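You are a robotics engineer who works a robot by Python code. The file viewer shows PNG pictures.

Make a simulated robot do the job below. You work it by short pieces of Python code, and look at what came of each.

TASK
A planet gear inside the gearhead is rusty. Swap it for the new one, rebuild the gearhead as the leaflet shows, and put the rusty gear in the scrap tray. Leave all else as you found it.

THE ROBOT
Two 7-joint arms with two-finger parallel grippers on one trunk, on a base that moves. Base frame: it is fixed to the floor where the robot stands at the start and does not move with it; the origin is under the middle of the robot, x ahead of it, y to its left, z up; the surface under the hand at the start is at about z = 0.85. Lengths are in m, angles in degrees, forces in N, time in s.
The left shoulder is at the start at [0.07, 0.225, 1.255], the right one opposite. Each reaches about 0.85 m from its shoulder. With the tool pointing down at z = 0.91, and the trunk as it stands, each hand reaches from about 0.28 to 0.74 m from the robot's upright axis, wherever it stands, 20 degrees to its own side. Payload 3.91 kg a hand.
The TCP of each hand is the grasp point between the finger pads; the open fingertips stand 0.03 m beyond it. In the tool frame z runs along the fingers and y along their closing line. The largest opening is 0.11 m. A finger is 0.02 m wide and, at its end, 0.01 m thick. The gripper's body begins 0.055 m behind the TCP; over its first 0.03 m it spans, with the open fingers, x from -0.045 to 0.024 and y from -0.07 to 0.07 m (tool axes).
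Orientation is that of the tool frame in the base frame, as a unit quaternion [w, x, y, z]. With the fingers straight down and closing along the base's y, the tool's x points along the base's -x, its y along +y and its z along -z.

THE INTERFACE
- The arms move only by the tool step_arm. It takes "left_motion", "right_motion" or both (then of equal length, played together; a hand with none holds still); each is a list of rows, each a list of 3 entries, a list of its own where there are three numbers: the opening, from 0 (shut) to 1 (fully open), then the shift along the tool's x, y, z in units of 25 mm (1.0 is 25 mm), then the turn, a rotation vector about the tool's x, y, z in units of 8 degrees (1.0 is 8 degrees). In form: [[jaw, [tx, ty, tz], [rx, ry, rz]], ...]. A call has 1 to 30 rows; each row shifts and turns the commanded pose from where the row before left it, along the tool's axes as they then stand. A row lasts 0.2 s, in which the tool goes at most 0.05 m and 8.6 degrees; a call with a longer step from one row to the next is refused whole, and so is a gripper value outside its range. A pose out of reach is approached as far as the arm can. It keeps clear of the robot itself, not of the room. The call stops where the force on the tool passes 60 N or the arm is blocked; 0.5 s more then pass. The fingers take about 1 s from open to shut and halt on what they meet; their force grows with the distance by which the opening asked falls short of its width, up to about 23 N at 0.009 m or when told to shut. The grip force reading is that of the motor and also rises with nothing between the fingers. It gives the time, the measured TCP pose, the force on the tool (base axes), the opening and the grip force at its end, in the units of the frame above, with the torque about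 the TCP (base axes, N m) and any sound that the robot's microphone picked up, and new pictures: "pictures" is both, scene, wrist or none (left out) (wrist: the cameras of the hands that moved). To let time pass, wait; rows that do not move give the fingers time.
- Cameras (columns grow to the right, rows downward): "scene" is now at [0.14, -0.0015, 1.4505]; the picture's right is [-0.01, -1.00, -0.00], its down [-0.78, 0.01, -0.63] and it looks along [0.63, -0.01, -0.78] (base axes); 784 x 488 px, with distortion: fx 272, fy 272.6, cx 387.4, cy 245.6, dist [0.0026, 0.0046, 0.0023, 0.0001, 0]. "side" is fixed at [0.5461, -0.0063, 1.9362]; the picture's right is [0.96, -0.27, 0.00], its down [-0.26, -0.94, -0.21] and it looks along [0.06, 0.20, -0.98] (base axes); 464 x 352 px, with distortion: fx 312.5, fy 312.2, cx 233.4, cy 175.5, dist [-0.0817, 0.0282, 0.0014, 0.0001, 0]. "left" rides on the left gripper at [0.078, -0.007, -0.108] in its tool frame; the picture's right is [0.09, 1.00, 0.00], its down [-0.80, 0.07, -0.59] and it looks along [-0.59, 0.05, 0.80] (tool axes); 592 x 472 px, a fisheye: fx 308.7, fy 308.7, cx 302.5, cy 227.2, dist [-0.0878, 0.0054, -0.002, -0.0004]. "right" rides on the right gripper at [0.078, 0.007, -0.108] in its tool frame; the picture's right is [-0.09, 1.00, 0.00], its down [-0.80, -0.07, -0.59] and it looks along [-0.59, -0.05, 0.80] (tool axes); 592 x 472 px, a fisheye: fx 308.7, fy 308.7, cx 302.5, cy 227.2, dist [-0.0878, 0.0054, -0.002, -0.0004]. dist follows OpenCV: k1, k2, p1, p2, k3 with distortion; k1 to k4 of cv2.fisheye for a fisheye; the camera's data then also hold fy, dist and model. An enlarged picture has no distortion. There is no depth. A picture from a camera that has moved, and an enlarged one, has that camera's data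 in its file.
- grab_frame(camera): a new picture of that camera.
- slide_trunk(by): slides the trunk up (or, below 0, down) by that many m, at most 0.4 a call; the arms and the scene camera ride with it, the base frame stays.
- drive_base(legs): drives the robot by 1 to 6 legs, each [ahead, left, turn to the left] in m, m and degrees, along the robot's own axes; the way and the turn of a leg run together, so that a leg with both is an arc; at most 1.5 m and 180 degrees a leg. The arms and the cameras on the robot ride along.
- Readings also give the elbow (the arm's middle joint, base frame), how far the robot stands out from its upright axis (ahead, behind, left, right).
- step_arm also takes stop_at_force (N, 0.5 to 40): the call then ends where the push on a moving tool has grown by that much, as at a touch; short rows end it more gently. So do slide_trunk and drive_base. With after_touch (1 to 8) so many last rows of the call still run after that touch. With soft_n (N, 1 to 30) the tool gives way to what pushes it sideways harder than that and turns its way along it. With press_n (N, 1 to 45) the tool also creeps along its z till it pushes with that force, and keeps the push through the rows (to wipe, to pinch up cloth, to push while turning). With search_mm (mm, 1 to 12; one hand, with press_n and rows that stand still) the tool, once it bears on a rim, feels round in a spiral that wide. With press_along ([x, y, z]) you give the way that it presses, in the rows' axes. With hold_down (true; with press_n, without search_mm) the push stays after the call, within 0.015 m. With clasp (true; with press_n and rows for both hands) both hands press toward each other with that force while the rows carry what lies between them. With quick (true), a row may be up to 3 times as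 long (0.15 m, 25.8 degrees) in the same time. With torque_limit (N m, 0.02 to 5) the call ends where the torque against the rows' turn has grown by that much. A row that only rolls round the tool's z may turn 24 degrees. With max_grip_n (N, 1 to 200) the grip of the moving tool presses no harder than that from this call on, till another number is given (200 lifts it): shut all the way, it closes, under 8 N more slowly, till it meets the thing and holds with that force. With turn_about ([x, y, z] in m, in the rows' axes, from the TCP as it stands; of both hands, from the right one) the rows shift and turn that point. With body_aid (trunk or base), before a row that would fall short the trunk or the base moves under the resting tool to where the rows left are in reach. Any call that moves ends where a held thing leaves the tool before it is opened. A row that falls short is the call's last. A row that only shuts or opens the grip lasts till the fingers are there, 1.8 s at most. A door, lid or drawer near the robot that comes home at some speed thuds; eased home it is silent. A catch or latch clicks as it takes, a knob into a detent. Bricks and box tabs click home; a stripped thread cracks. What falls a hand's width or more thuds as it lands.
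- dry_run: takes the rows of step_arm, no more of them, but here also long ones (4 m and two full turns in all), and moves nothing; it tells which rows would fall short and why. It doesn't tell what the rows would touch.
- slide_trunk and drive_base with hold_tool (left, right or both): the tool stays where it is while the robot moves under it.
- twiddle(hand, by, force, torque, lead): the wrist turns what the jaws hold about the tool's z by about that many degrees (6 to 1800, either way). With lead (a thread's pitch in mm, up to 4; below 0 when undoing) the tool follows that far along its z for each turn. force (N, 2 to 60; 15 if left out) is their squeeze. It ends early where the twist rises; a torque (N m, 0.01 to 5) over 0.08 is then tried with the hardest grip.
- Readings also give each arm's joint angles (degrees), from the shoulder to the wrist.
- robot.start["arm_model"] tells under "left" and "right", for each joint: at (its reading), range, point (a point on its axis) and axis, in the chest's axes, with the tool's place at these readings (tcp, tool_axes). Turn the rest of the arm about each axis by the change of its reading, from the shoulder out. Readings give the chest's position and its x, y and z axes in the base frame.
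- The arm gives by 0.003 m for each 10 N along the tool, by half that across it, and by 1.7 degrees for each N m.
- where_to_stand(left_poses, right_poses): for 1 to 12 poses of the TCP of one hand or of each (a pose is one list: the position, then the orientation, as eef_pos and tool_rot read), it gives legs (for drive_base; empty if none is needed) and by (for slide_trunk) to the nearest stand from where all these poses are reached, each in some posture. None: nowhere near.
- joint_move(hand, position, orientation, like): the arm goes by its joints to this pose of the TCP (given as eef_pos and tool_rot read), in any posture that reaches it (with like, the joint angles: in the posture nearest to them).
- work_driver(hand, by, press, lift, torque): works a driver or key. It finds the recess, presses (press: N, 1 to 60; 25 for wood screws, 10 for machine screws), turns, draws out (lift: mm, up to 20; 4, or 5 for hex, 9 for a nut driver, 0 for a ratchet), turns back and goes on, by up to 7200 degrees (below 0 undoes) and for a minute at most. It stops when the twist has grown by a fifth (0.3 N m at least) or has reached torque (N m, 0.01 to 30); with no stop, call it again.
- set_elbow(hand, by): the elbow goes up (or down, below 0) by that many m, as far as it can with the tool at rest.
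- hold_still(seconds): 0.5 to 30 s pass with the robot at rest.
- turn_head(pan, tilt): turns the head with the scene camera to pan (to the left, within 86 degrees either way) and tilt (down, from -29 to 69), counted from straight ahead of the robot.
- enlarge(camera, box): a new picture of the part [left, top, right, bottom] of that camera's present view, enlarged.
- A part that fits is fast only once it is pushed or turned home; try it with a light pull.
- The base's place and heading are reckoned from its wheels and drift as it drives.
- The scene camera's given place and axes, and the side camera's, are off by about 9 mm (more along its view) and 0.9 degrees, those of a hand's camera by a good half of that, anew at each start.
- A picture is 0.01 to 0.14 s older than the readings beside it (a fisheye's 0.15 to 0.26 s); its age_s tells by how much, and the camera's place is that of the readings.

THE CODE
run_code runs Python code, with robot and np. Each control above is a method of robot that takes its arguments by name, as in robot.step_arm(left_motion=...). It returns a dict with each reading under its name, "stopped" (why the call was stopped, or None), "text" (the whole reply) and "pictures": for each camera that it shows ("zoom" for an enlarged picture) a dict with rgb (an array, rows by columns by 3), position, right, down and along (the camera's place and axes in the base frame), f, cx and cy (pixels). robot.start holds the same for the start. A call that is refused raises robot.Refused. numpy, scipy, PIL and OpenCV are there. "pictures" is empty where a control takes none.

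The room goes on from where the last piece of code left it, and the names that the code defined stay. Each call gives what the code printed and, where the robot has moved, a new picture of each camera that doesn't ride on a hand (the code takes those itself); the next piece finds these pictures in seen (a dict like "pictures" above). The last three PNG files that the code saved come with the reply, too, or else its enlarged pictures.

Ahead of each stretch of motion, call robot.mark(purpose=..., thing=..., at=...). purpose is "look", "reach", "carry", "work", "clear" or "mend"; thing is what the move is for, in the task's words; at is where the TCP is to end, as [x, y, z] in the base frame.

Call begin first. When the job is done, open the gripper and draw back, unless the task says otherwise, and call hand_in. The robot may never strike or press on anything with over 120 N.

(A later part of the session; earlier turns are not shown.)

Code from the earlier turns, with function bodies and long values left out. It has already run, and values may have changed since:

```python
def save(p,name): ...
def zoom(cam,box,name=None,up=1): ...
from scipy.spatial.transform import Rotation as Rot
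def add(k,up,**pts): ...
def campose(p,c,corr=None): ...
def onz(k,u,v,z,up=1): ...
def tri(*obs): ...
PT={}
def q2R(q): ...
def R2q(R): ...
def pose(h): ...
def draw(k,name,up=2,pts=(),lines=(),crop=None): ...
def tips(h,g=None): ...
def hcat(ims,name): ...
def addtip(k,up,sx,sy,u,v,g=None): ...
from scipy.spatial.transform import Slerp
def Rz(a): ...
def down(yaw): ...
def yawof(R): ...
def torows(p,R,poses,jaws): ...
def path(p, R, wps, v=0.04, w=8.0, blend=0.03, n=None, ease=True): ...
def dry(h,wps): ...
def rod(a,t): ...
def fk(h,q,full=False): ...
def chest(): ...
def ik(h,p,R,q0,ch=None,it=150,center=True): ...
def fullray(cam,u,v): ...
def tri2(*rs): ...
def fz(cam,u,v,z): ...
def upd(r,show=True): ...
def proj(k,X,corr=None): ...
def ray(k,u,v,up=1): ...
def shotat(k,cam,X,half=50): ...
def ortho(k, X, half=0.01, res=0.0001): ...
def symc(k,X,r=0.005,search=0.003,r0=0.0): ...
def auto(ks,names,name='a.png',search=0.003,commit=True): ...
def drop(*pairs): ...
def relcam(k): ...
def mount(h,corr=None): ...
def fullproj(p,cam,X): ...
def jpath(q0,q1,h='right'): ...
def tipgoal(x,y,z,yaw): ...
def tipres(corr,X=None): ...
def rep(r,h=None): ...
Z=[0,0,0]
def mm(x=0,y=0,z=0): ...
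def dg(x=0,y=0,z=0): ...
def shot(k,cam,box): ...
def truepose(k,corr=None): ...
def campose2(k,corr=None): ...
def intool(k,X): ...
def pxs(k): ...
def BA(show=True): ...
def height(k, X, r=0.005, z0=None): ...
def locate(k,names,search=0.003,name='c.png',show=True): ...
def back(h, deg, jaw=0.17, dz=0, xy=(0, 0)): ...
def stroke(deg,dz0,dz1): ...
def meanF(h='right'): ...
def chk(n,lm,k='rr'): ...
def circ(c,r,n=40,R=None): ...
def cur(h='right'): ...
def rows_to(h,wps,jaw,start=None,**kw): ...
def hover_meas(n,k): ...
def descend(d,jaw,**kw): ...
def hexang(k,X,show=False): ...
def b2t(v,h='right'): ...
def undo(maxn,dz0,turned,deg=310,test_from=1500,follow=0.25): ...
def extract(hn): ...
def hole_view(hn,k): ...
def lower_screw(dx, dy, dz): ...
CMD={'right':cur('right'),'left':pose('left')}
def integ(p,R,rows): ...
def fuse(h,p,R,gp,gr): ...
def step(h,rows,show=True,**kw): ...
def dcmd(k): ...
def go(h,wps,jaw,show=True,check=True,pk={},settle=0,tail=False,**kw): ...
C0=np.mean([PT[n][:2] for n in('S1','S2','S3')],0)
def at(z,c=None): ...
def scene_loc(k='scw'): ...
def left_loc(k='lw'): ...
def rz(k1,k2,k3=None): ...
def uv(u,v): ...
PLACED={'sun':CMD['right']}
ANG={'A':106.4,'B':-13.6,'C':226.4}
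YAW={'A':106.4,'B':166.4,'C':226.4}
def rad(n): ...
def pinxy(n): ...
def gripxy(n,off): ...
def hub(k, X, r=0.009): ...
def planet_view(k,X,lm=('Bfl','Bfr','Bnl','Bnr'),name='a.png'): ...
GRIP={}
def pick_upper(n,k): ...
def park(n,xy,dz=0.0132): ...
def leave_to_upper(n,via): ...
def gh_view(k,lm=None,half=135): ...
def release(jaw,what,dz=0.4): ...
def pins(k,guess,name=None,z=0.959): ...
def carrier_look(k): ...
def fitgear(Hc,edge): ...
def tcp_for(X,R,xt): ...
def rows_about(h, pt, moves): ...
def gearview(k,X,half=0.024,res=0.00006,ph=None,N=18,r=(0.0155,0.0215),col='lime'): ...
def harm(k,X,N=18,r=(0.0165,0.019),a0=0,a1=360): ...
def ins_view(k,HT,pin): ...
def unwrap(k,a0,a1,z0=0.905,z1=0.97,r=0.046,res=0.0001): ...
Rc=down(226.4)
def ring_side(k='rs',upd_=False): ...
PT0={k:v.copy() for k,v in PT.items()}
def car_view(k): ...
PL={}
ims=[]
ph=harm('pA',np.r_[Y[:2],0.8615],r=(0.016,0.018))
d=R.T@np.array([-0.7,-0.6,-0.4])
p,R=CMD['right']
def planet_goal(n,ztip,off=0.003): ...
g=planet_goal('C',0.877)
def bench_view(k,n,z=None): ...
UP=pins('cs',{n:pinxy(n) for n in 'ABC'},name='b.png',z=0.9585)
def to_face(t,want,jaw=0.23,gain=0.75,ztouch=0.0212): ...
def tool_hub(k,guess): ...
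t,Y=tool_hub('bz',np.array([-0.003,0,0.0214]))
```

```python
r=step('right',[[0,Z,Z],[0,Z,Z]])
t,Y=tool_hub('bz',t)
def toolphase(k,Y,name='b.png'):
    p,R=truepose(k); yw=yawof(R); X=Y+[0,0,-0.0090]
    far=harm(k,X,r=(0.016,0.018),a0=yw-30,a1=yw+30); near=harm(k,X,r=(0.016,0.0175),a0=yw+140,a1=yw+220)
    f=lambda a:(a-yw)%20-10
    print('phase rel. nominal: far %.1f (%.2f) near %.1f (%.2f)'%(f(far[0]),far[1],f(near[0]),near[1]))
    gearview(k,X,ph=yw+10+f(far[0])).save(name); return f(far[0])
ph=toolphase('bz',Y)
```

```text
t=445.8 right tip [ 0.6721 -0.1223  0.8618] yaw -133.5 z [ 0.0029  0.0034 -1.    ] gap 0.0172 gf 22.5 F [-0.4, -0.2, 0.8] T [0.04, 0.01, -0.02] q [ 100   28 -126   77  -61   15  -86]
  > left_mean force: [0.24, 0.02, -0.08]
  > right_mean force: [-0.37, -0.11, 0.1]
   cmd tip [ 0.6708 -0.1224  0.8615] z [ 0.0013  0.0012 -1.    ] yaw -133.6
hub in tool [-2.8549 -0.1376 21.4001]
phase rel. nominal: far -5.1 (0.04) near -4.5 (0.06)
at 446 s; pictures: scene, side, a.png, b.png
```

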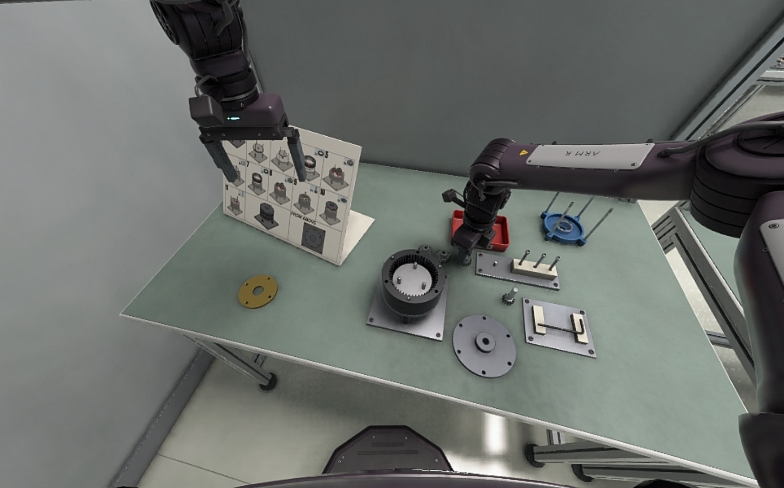

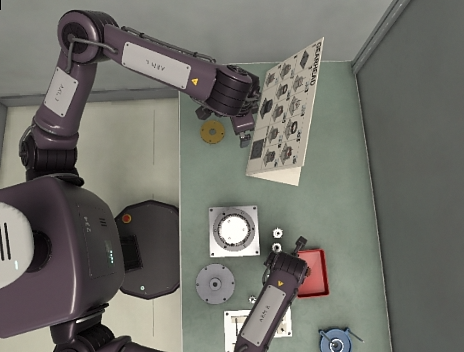

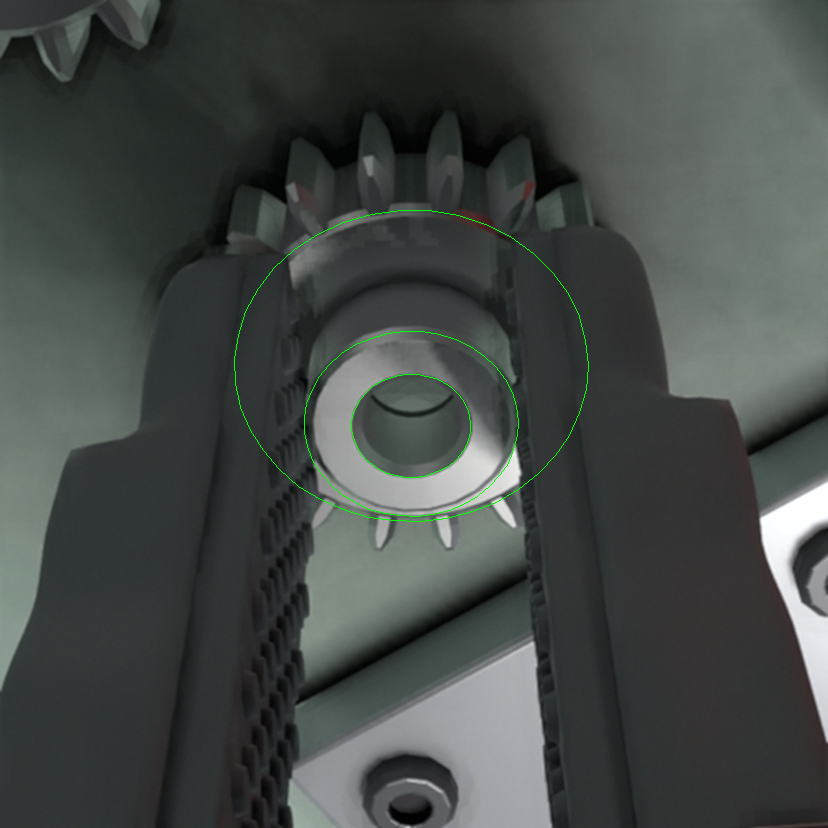

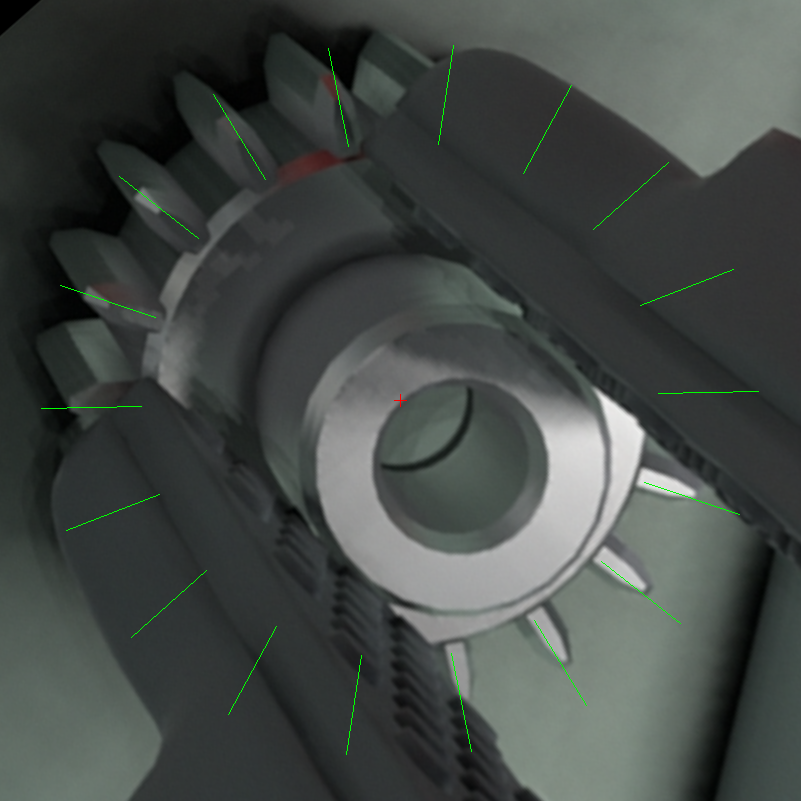

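```python
def ringfit():
    P0=np.array([PT0[n][:2] for n in('R1','R2','R3')]); P1=np.array([PT[n][:2] for n in('R1','R2','R3')]); a=P0-P0.mean(0); b=P1-P1.mean(0)
    return C0+P1.mean(0)-P0.mean(0),np.degrees(np.arctan2((a[:,0]*b[:,1]-a[:,1]*b[:,0]).sum(),(a*b).sum()))
def need_yaw(n,ph):
    c,phi=ringfit(); a=np.radians(ANG[n]+phi); T=c+0.048*np.array([np.cos(a),np.sin(a)]); d=T-UP[n][:2]
    e=(np.degrees(np.arctan2(d[1],d[0]))-ANG[n]+180)%360-180; print('gap dir',e,'radial',np.linalg.norm(d)*1000)
    return YAW[n]+e-ph
def carry_planet(n,HT,ph):
    yw=need_yaw(n,ph); Rn=down(yw); q=tcp_for(np.r_[UP[n][:2],0],Rn,HT); print(yw,q)
    robot.mark(purpose='carry',thing='upper planet gear',at=[q[0],q[1],0.9825])
    p,R=CMD['right']; u=(q-p)[:2]; u/=np.linalg.norm(u)
    go('right',[(np.r_[p[:2],0.99],R),(np.r_[p[:2]+0.02*u,1.03],R),(np.r_[q[:2]-0.012*u,1.035],Rn),tipgoal(q[0],q[1],0.9775,yw)],0,pk=dict(v=0.032),tail=True,settle=2)
    return Rn
def up_view(k,n,HT):
    gh_view(k+'_w'); p,R=truepose(k+'_w'); shotat(k+'_z','right',p+R@[0,0,0.03],65); Y=hub(k+'_z',p+R@HT); t=intool(k+'_z',Y); print('hub',Y,t*1000,'vs pin',(Y[:2]-UP[n][:2])*1000,'yaw %.1f'%(yawof(R)%360))
    draw(k+'_z','a.png',1.4,lines=[circ(Y,0.0088),circ(Y,0.0049),circ(Y+[0,0,-0.0088],0.0152),circ(at(0.962),0.046)]); return Y,t
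HT=np.array([-0.003,-0.0001,0.0214])
Rn=carry_planet('C',HT,-4.3)
Y,t=up_view('u','C',HT); toolphase('u_z',Y)
```

```text
gap dir 0.5604579398375336 radial 19.15434109588556
231.26045793983755 [0.5388 0.0068 0.0214]
t=449.5 right tip [0.5398 0.0077 0.9767] yaw -129.2 z [ 0.0035 -0.0028 -1.    ] gap 0.0172 gf 22.7 F [-1.0, 0.1, -1.2] T [-0.03, -0.02, 0.03] q [ 115   24 -114  110  -69   16  -57]
  > left_mean force: [0.43, -0.28, -0.42]
  > right_mean force: [-0.34, -0.01, -0.97]
   cmd tip [0.5389 0.0069 0.9774] z [ 0.0004 -0.0003 -1.    ] yaw -128.8
locate u_w corr [-0.5  0.5  0.5] [0.07 0.09 0.05] R1:0.6 R2:0.6 R3:0.9 T2:1.0 Bfl:0.7 Bnl:0.5 tip [0.5393 0.0083 0.9772] z [ 0.002  -0.0015 -1.    ]
true-cmd (tip) mm [ 0.4  1.4 -0.3] rot [-0.07 -0.09 -0.33]
hub [0.5372 0.0062 0.9858] [-2.9152 -0.2334 21.3997] vs pin [0.3906 1.6618] yaw 230.9
phase rel. nominal: far -3.3 (0.14) near 5.4 (0.03)
at 450 s; pictures: scene, side, a.png, b.png
```

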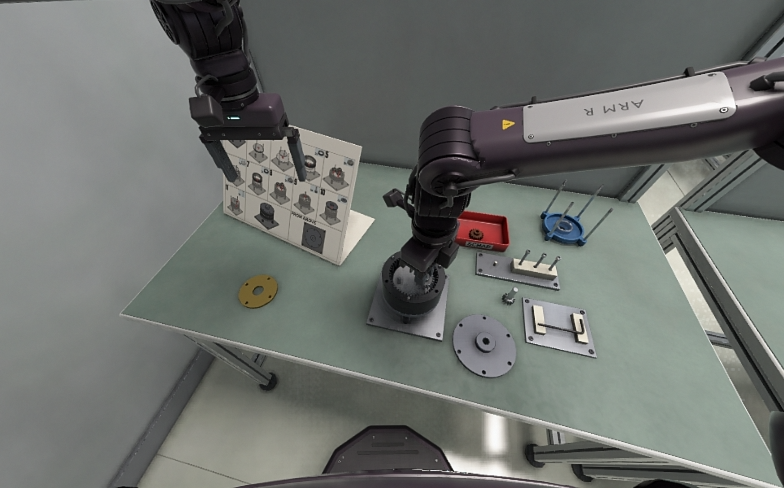

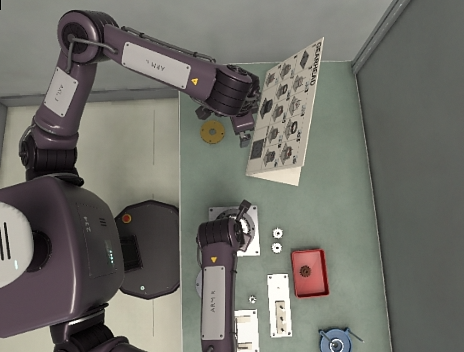

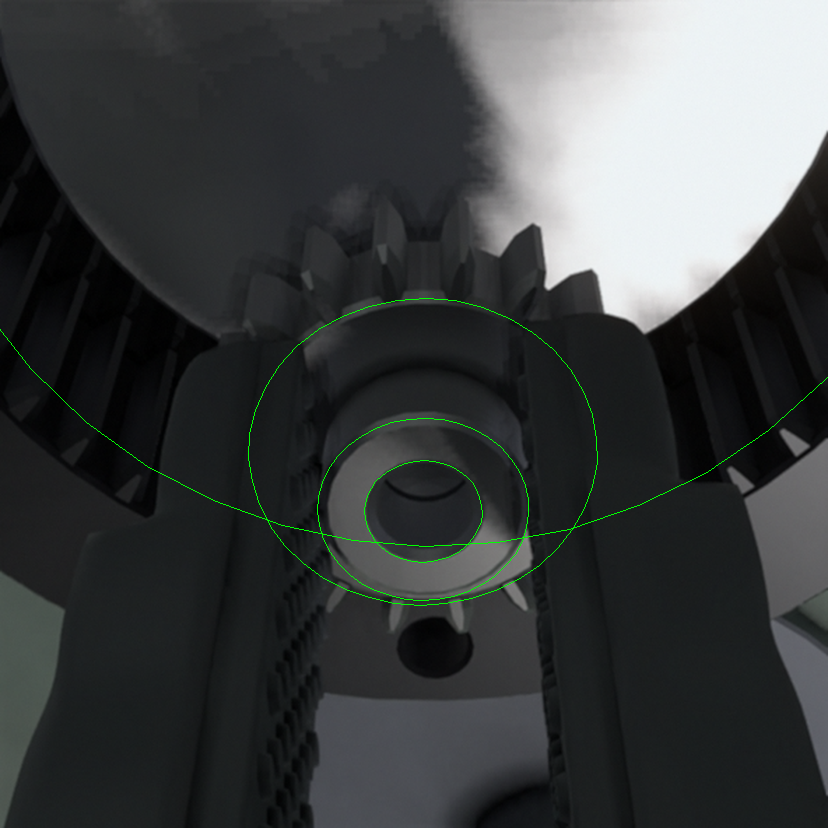

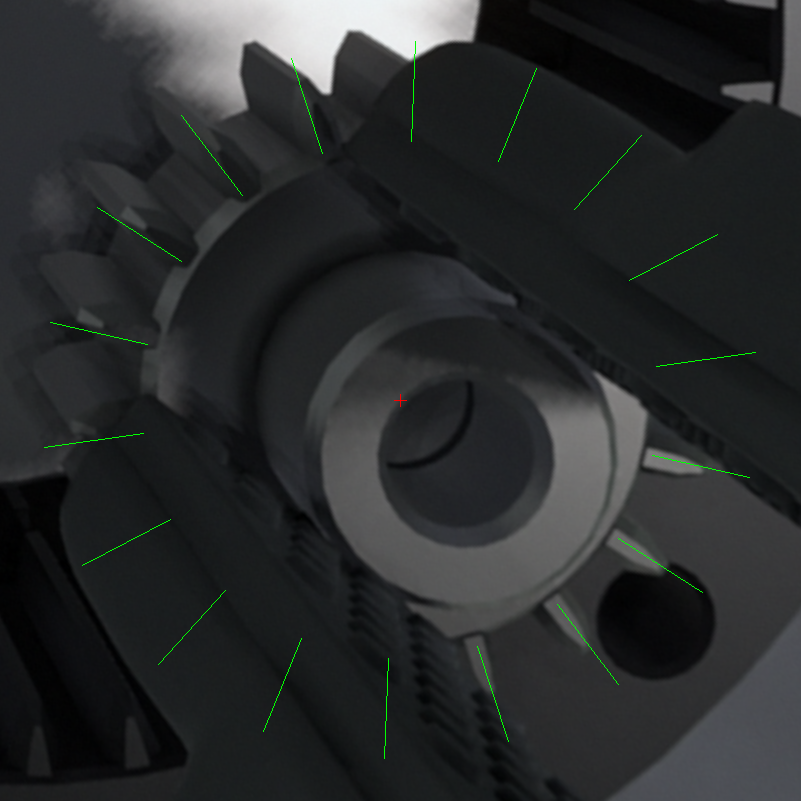

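```python
def seat_planet(n,Y,gain=0.75,f=4.5):
    p,R=CMD['right']; d=R.T@np.r_[(UP[n][:2]-Y[:2])*1000*gain,0]; dz=(Y[2]-0.0086-0.9525)*1000
    rows=[[0,mm(d[0]*.7,d[1]*.7,0.6),Z],[0,mm(d[0]*.3,d[1]*.3,1.2),Z],[0,mm(z=1.4),Z]]+[[0,mm(z=1.6),Z]]*4
    rest=dz-3.2-6.4-2; k=int(np.ceil(rest/2.8)); rows+=[[0,mm(z=rest/k),Z]]*k+[[0,mm(z=1.4),Z]]*4+[[0,Z,Z]]
    return step('right',rows,stop_at_force=f)
r=seat_planet('C',Y)
Y,t=up_view('u','C',HT)
```

```text
t=453.2 right tip [0.5399 0.0061 0.9532] yaw -129.2 z [ 0.0035 -0.0028 -1.    ] gap 0.0172 gf 23.2 F [-0.3, -0.9, -0.7] T [-0.02, -0.04, 0.04] q [ 112   23 -116  109  -68   13  -57]
  > stopped in row 16 (right hand): the force on the tool changed by as much as was asked; the commanded pose now lies on the row's line, as far along as the tool got
   cmd tip [0.5386 0.0056 0.9532] z [ 0.0004 -0.0003 -1.    ] yaw -128.8
locate u_w corr [-0.1  0.6  0.1] [0.03 0.06 0.04] R1:0.6 R2:1.7 R3:0.4 T2:1.0 Bnl:0.2 tip [0.5398 0.0067 0.9533] z [ 0.0024 -0.0023 -1.    ]
true-cmd (tip) mm [1.2 1.1 0.1] rot [-0.11 -0.12 -0.34]
hub [0.5382 0.0048 0.9619] [-2.4761 -0.0107 21.4002] vs pin [1.3495 0.3133] yaw 230.9
at 453 s; pictures: scene, side, a.png
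```

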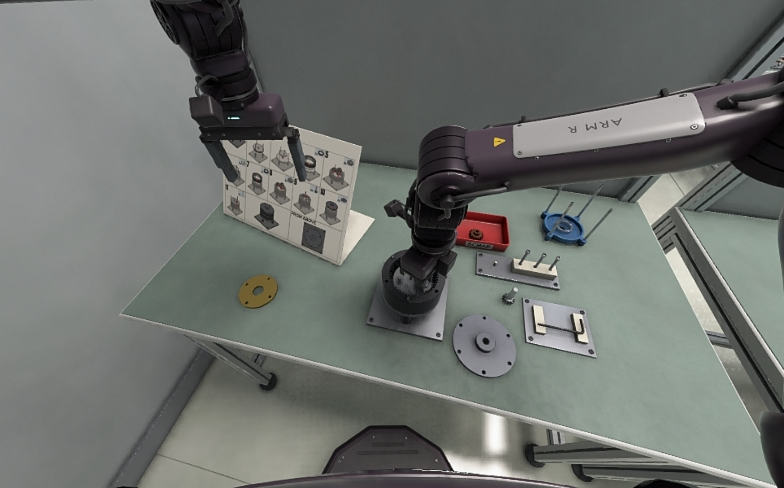

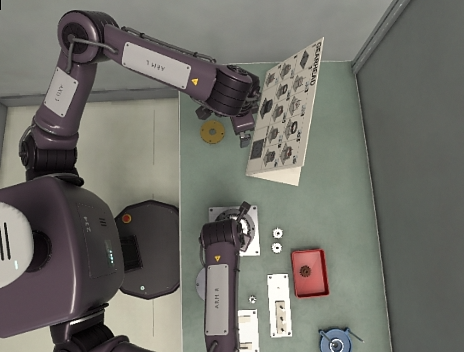

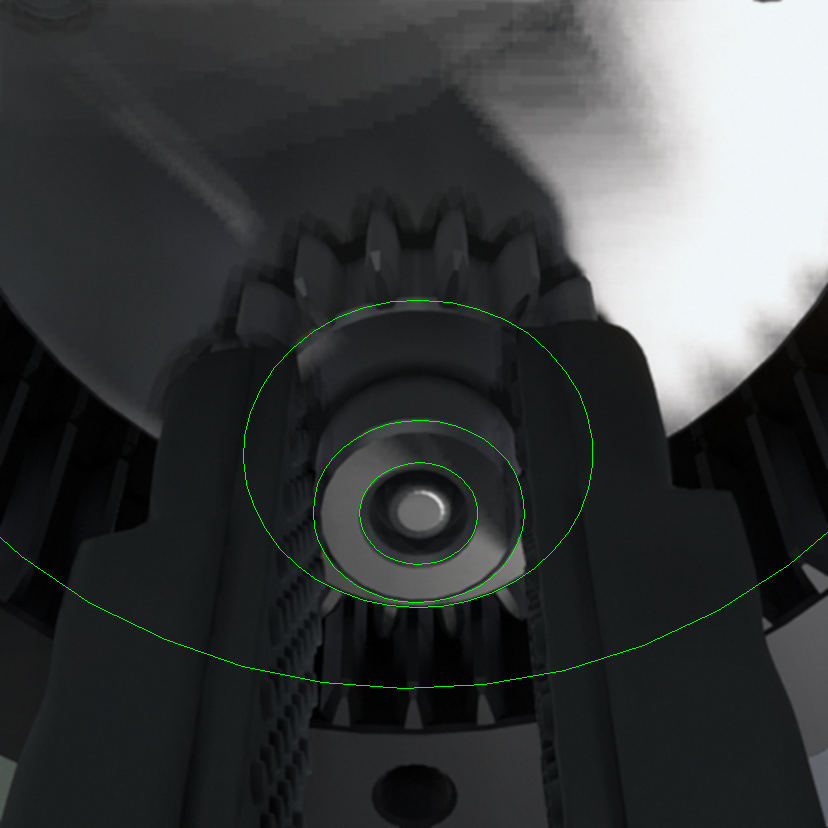

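```python
def leave_planet(shift,jaw=0.215):
    p,R=CMD['right']; d=R.T@np.r_[shift,-0.3]
    robot.mark(purpose='clear',thing='upper planet gear',at=[p[0],p[1],1.02])
    step('right',[[0,mm(*d),Z],[0,Z,Z],[jaw,Z,Z],[jaw,mm(z=-2),Z]],show=False)
def to_planet(n):
    p,R=CMD['right']; g=planet_goal(n,0.877); u=(g[0]-p)[:2]; u/=np.linalg.norm(u)
    robot.mark(purpose='reach',thing='upper planet gear',at=[g[0][0],g[0][1],0.892])
    Rm=Slerp([0,1],Rot.from_matrix([R,g[1]]))(0.7).as_matrix()
    go('right',[(np.r_[p[:2],1.02],R),(np.r_[g[0][:2]-0.025*u,1.025],Rm),(np.r_[g[0][:2],0.96],g[1]),g],([0,0.3,0.8,1],[0.215,0.215,0.24,0.24]),tail=True,settle=2)
def side_pins(names,name='b.png'):
    shotat('cs','side',at(0.959),30); u=pins('cs',{n:pinxy(n) for n in names},name=name,z=0.9585)
    for n in names: print(n,(u[n][:2]-pinxy(n))*1000); UP[n]=u[n]
    o=ring_side()
    for n in('R1','R2','R3'):
        if np.linalg.norm(o[n]-PT[n])>0.0003: print('moved',n)
    return o
leave_planet([-1.1,-0.6]); to_planet('B')
t=bench_view('bz','B'); o=side_pins('ABC')
```

```text
t=458.7 right tip [ 0.6938 -0.0218  0.8767] yaw 166.4 z [-0.0047 -0.0055 -1.    ] gap 0.0263 gf 0.0 F [0.8, -0.2, -0.2] T [-0.02, 0.01, -0.01] q [  96   11 -120   63  -67   18  -22]
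  > left_mean force: [0.2, 0.03, 0.01]
  > right_mean force: [0.05, -0.19, 0.03]
   cmd tip [ 0.6936 -0.0225  0.877 ] z [-0.0006 -0.0007 -1.    ] yaw 166.4
hub [ 0.6985 -0.0248  0.8703] [ 2.  -1.5  0. ] tool [ 5.3257  1.7819 36.395 ]
A [ 0.2 -0.1]
B [-0.25 -0.45]
C [-0.35  0.2 ]
R1 [0.1 0.1]; R2 [0.15 0.  ]; R3 [0.1  0.05]; T1 [-0.1  -0.15]; T2 [0.   0.15]; T3 [ 0.25 -0.1 ];
at 459 s; pictures: scene, side, a.png, b.png
```

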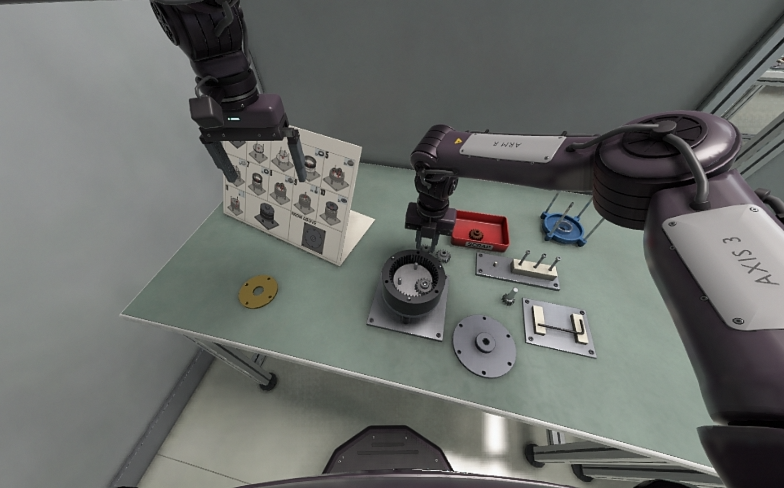

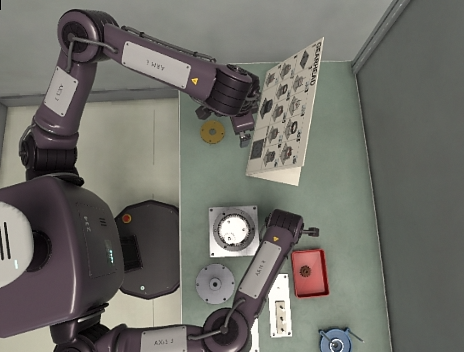

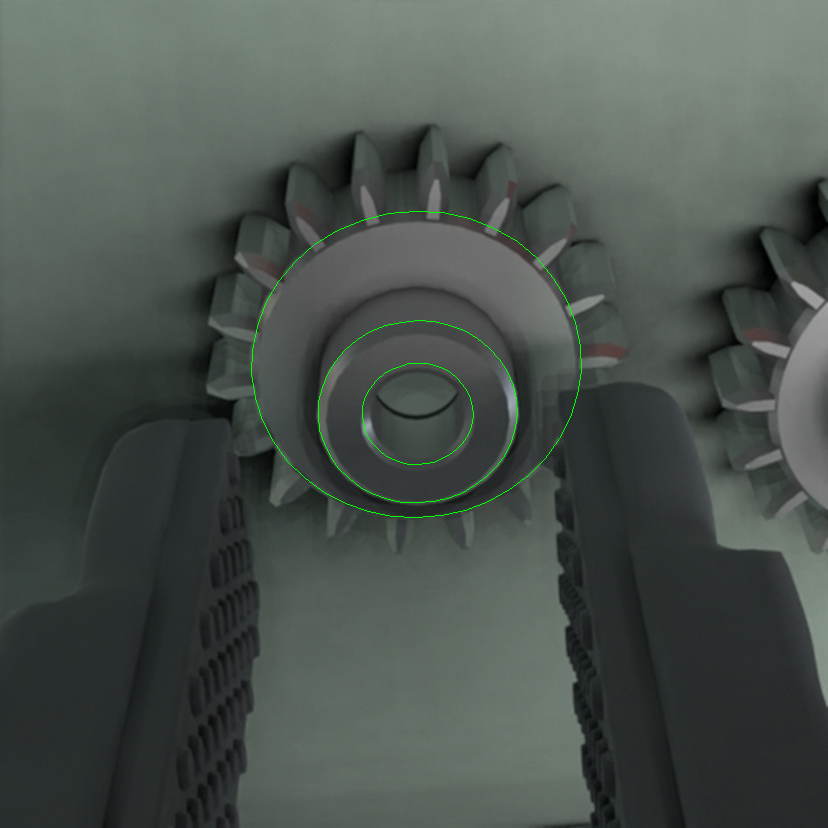

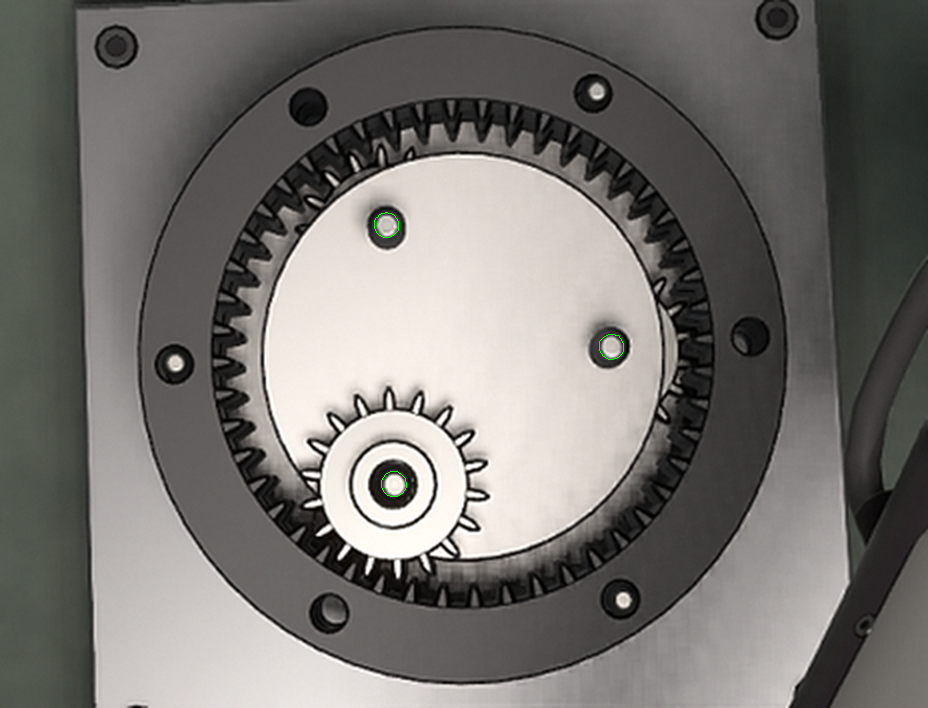

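```python
r=to_face(t-[0.0005,0,0],0.0027,gain=0.8)
t,Y=tool_hub('bz',np.array([0.003,0,0.0214]))
if abs(t[0]-0.003)<0.0014 and abs(t[1])<0.0015:
    r=step('right',[[0,Z,Z],[0,Z,Z]]); t,Y=tool_hub('bz',t); ph=toolphase('bz',Y)
```

```text
t=461.3 right tip [ 0.6945 -0.0253  0.8624] yaw 166.4 z [-0.0002 -0.002  -1.    ] gap 0.0253 gf 0.0 F [0.0, -0.4, 0.0] T [-0.03, 0.0, 0.05] q [  94   12 -120   63  -65   17  -23]
  > stopped in row 5 (right hand): the force on the tool changed by as much as was asked; the commanded pose now lies on the row's line, as far along as the tool got
   cmd tip [ 0.695  -0.0244  0.8624] z [-0.0005 -0.0008 -1.    ] yaw 166.4
hub in tool [ 4.6531 -1.89   21.3966]
at 461 s; pictures: scene, side, a.png
```

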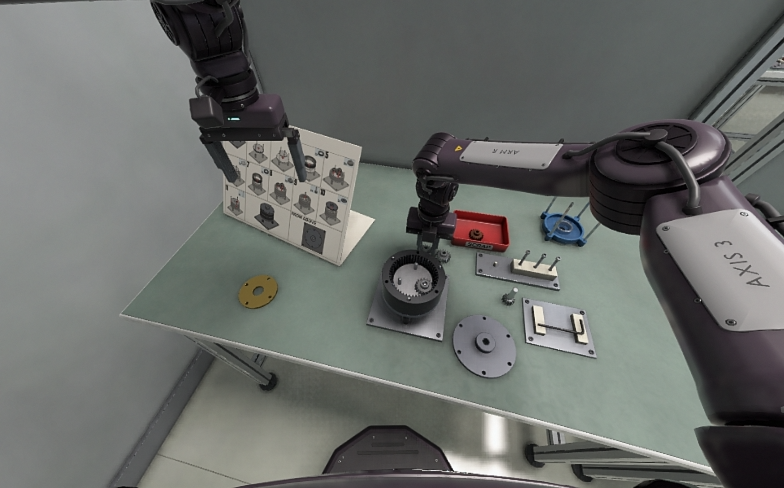

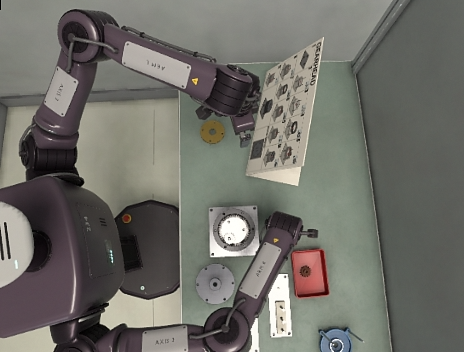

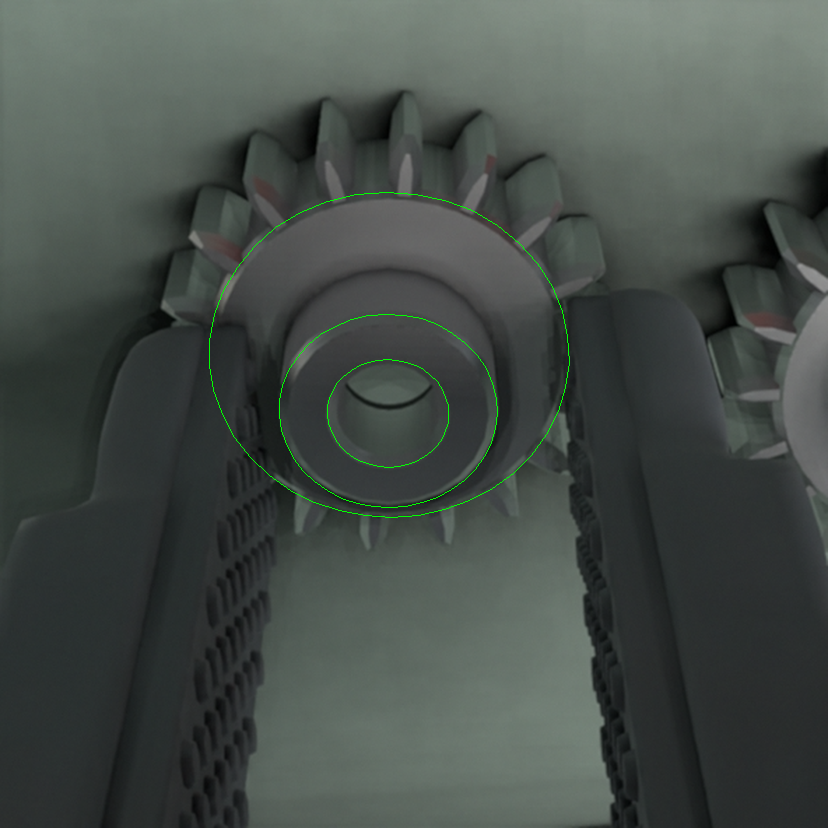

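```python
r=step('right',[[0.21,mm(1.3,-1.7,0.4),Z],[0.2,Z,Z],[0,Z,Z],[0,Z,Z]]); t,Y=tool_hub('bz',np.array([0.003,0,0.0214])); ph=toolphase('bz',Y)
```

```text
t=462.4 right tip [ 0.6966 -0.0242  0.8629] yaw 166.3 z [-0.0007 -0.006  -1.    ] gap 0.0169 gf 22.7 F [1.0, -0.1, 1.9] T [-0.04, -0.03, 0.03] q [  94   11 -121   61  -65   17  -23]
  > left_mean force: [0.1, 0.1, 0.23]
  > right_mean force: [0.26, -0.31, 1.43]
   cmd tip [ 0.6966 -0.0232  0.862 ] z [-0.0005 -0.0014 -1.    ] yaw 166.4
hub in tool [ 2.2358  0.0315 21.3996]
phase rel. nominal: far -9.4 (0.02) near 0.4 (0.08)
at 462 s; pictures: scene, side, a.png, b.png
```

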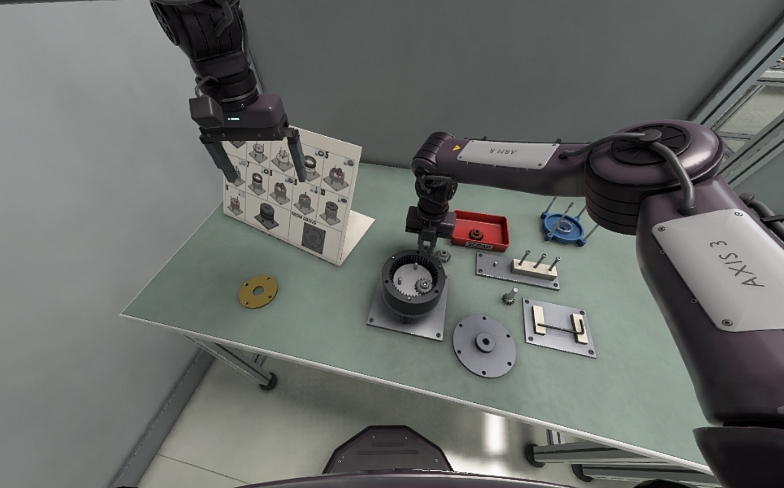

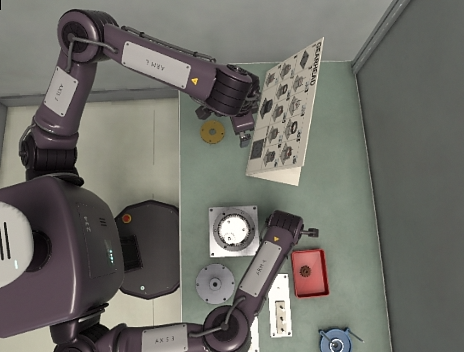

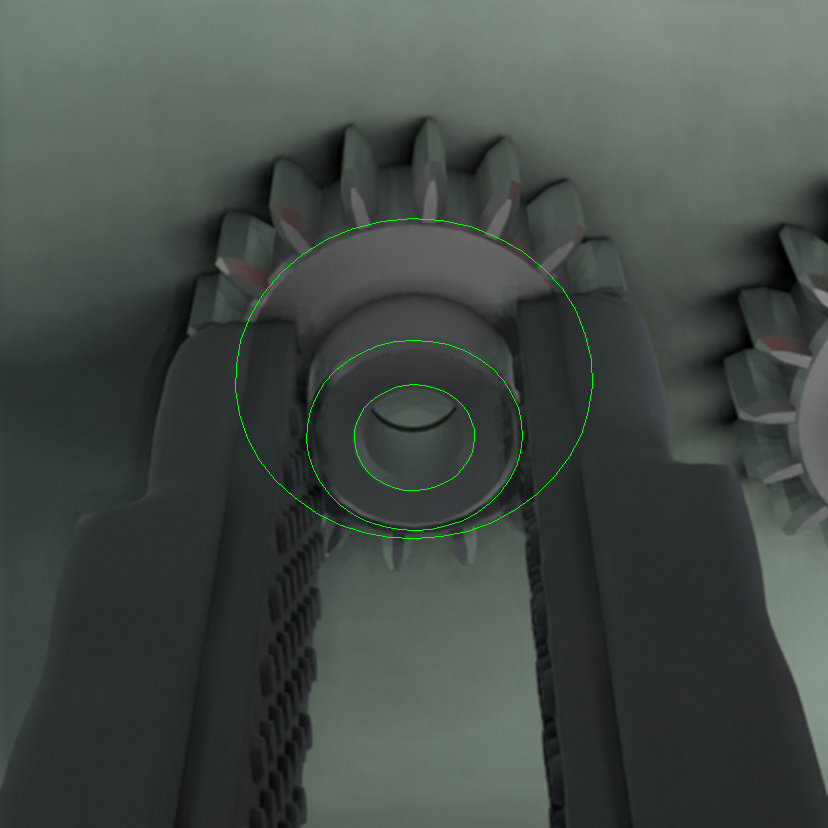

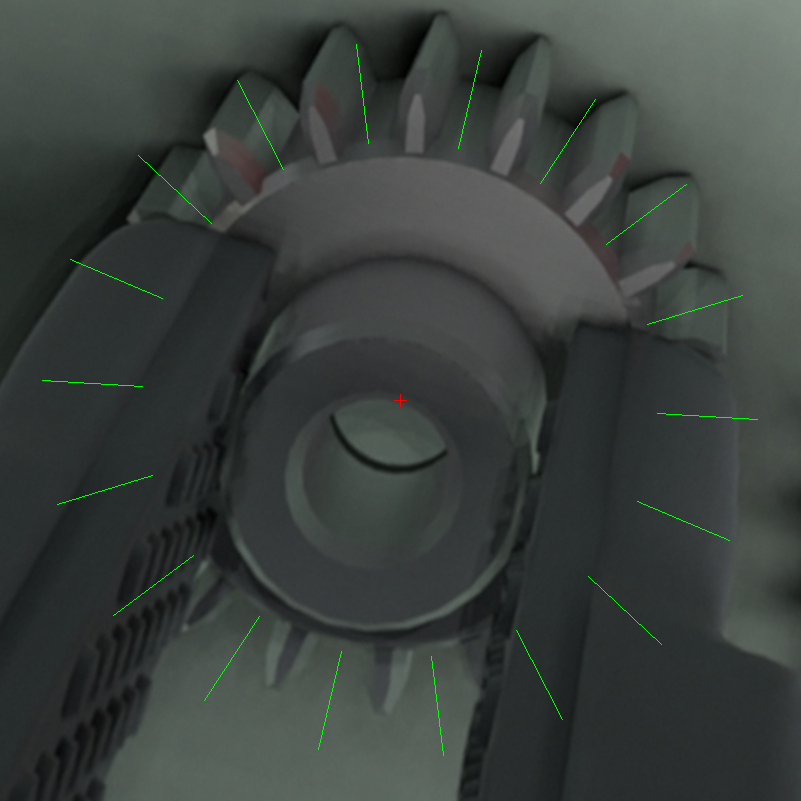

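```python
HT=np.array([0.002,0.0,0.0214])
Rn=carry_planet('B',HT,0.4)
Y,t=up_view('u','B',HT); toolphase('u_z',Y)
```

```text
gap dir 2.1095333296131002 radial 17.569753542010137
168.1095333296131 [0.5842 0.0183 0.0214]
t=465.7 right tip [0.5839 0.0176 0.9776] yaw 168.1 z [ 0.002  -0.0002 -1.    ] gap 0.0171 gf 23.5 F [0.3, -0.7, -0.7] T [-0.02, 0.03, 0.0] q [ 115   19 -117   99  -68   20    0]
  > left_mean force: [-0.1, -0.31, -0.27]
  > right_mean force: [-0.73, 0.18, -1.12]
   cmd tip [0.5842 0.0182 0.9775] z [ 0.0002 -0.     -1.    ] yaw 168.1
locate u_w corr [-0.7  0.3  0.1] [0.05 0.1  0.02] R1:6.9 R2:0.2 R3:1.3 T3:1.2 Bfr:0.4 Bfl:0.2 tip [0.5831 0.0179 0.9777] z [ 0.0002  0.0007 -1.    ]
true-cmd (tip) mm [-1.1 -0.3  0.2] rot [ 0.04  0.   -0.02]
hub [0.5853 0.0174 0.9863] [ 2.2653  0.0462 21.4   ] vs pin [-0.8784 -0.4579] yaw 168.1
phase rel. nominal: far 5.8 (0.01) near 0.9 (0.13)
at 466 s; pictures: scene, side, a.png, b.png
```

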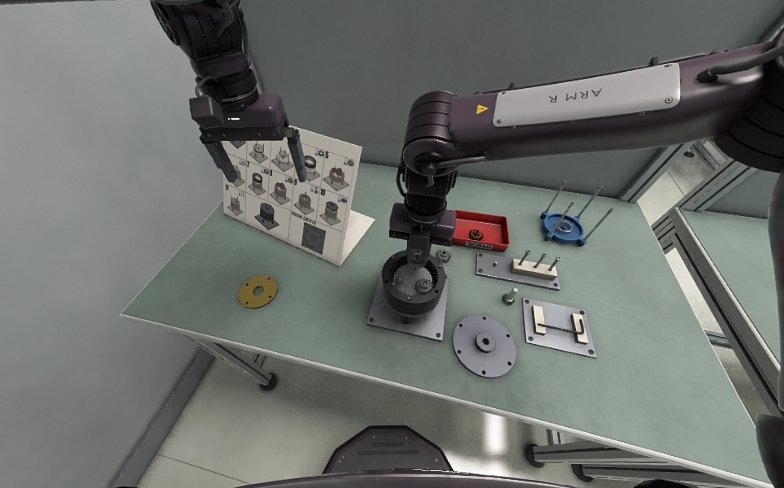

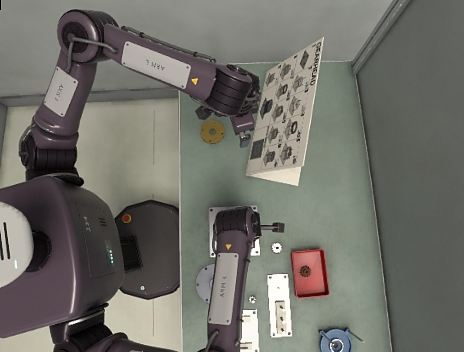

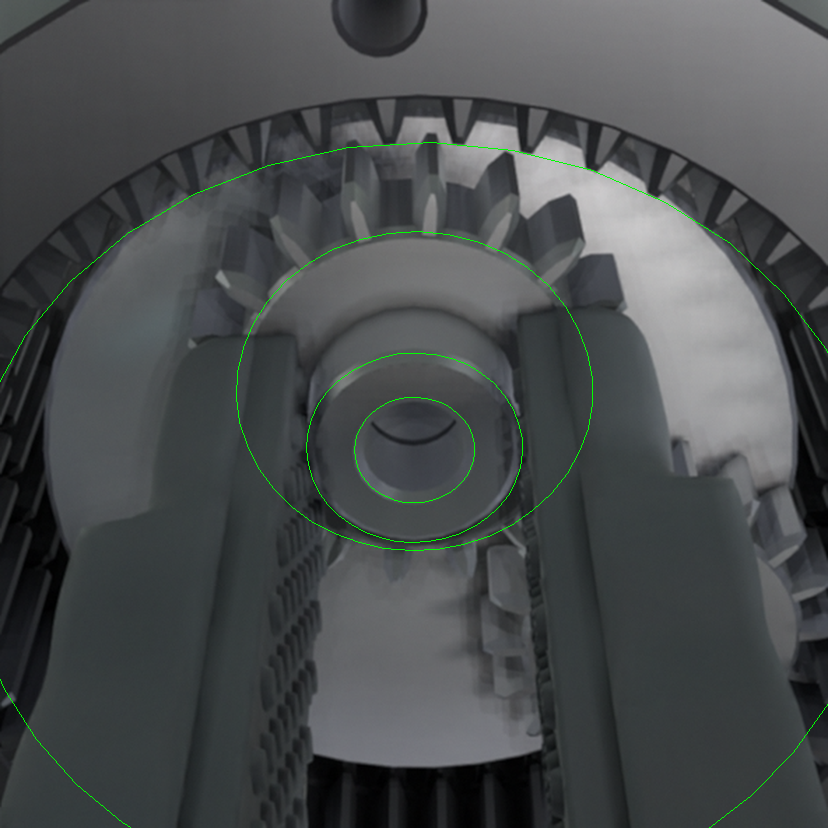

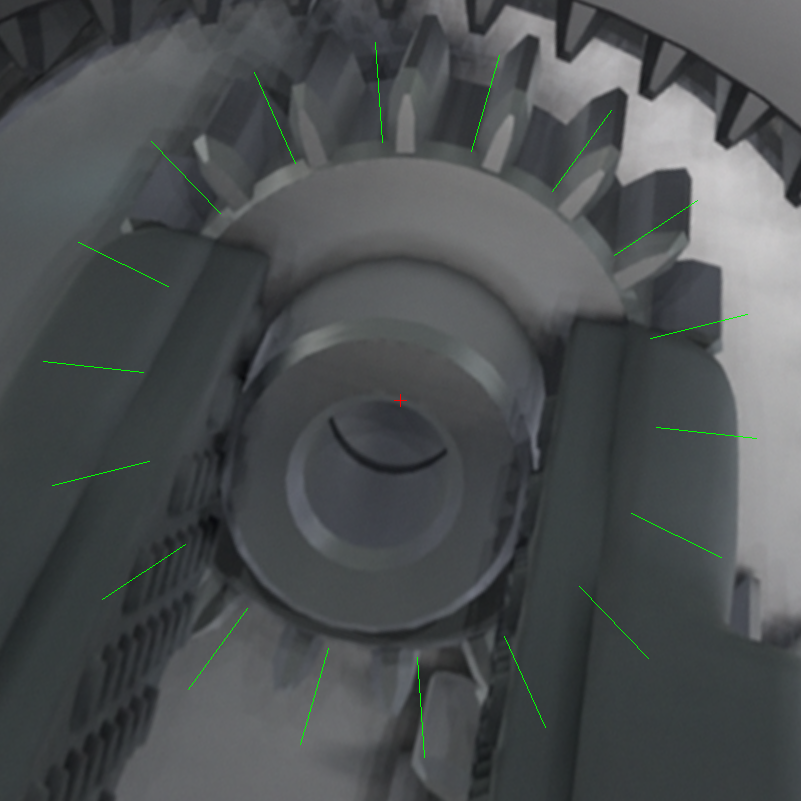

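```python
r=seat_planet('B',Y,gain=0.6)
Y,t=up_view('u','B',HT)
```

```text
t=469.4 right tip [0.5838 0.019  0.9535] yaw 168.1 z [ 0.002  -0.0002 -1.    ] gap 0.0171 gf 22.8 F [0.2, -0.1, -1.3] T [0.05, -0.01, 0.0] q [ 112   18 -118   98  -66   17    0]
  > stopped in row 16 (right hand): the force on the tool changed by as much as was asked; the commanded pose now lies on the row's line, as far along as the tool got
   cmd tip [0.5847 0.0185 0.9535] z [ 0.0002 -0.     -1.    ] yaw 168.1
locate u_w corr [ 0.6 -0.4 -0.7] [0.06 0.06 0.03] R1:19.0 R2:0.6 R3:21.2 T3:1.8 Bfr:0.4 Bfl:0.6 tip [0.5843 0.0187 0.9528] z [ 0.0009  0.0009 -1.    ]
true-cmd (tip) mm [-0.4  0.1 -0.7] rot [ 0.05 -0.04 -0.  ]
hub [0.5869 0.0181 0.9614] [ 2.6567 -0.0362 21.4005] vs pin [0.7018 0.2523] yaw 168.1
at 469 s; pictures: scene, side, a.png
```

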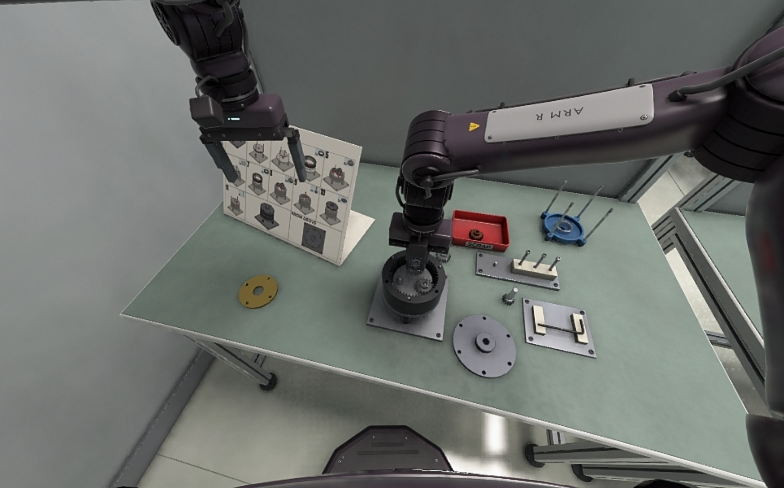

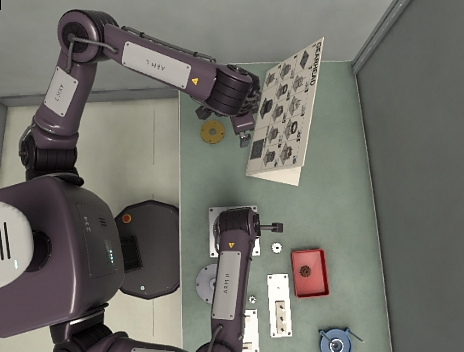

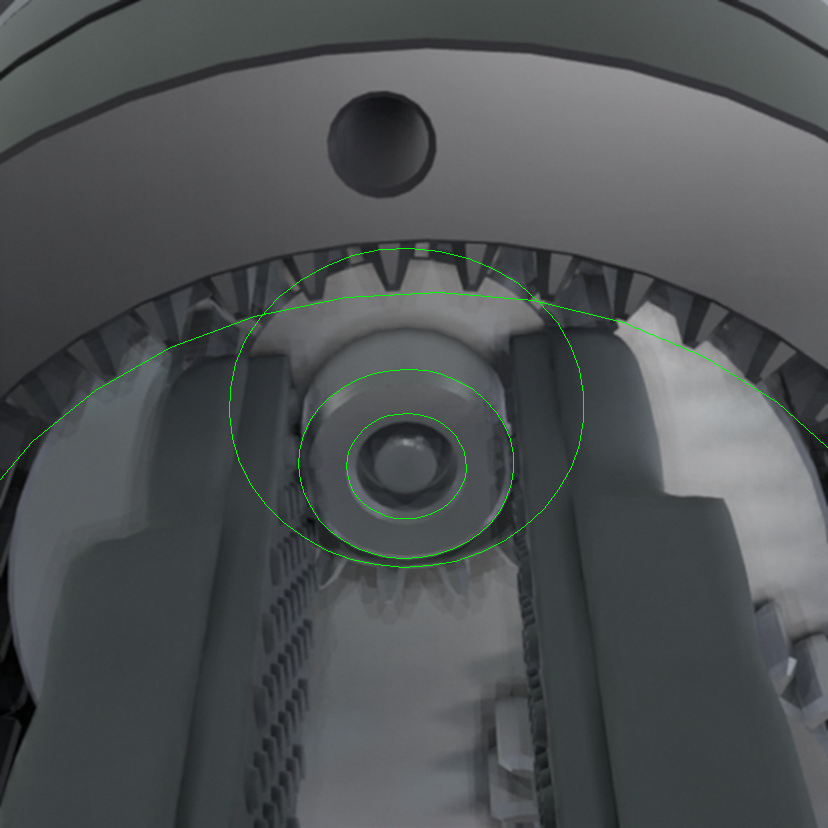

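```python
def leave_planet0(jaw=0.215):
    p,R=CMD['right']; robot.mark(purpose='clear',thing='upper planet gear',at=[p[0],p[1],1.02])
    step('right',[[jaw,mm(z=0.2),Z],[jaw,mm(z=-2),Z]],show=False)
leave_planet0(); to_planet('A')
t=bench_view('bz','A'); o=side_pins('ABC')
```

```text
t=474.2 right tip [ 0.6796 -0.0738  0.8748] yaw 106.6 z [-0.0012 -0.0016 -1.    ] gap 0.0258 gf 0.1 F [-0.6, 0.5, 0.5] T [0.01, -0.03, 0.01] q [  97   22 -119   72  -66   14   36]
  > left_mean force: [0.45, 0.07, -0.46]
  > right_mean force: [0.46, 0.39, -0.42]
   cmd tip [ 0.6785 -0.073   0.8768] z [-0.0001 -0.0002 -1.    ] yaw 106.4
hub [ 0.6808 -0.073   0.8703] [ 3.2  -3.05  0.  ] tool [-0.4176 -1.4194 34.4973]
A [0.15 0.05]
B [-0.15 -0.05]
C [-0.1   0.25]
R1 [0.1 0.1]; R2 [0.2 0. ]; R3 [0.05 0.05]; T1 [-0.1  -0.15]; T2 [0.   0.15]; T3 [ 0.25 -0.1 ];
at 474 s; pictures: scene, side, a.png, b.png
```

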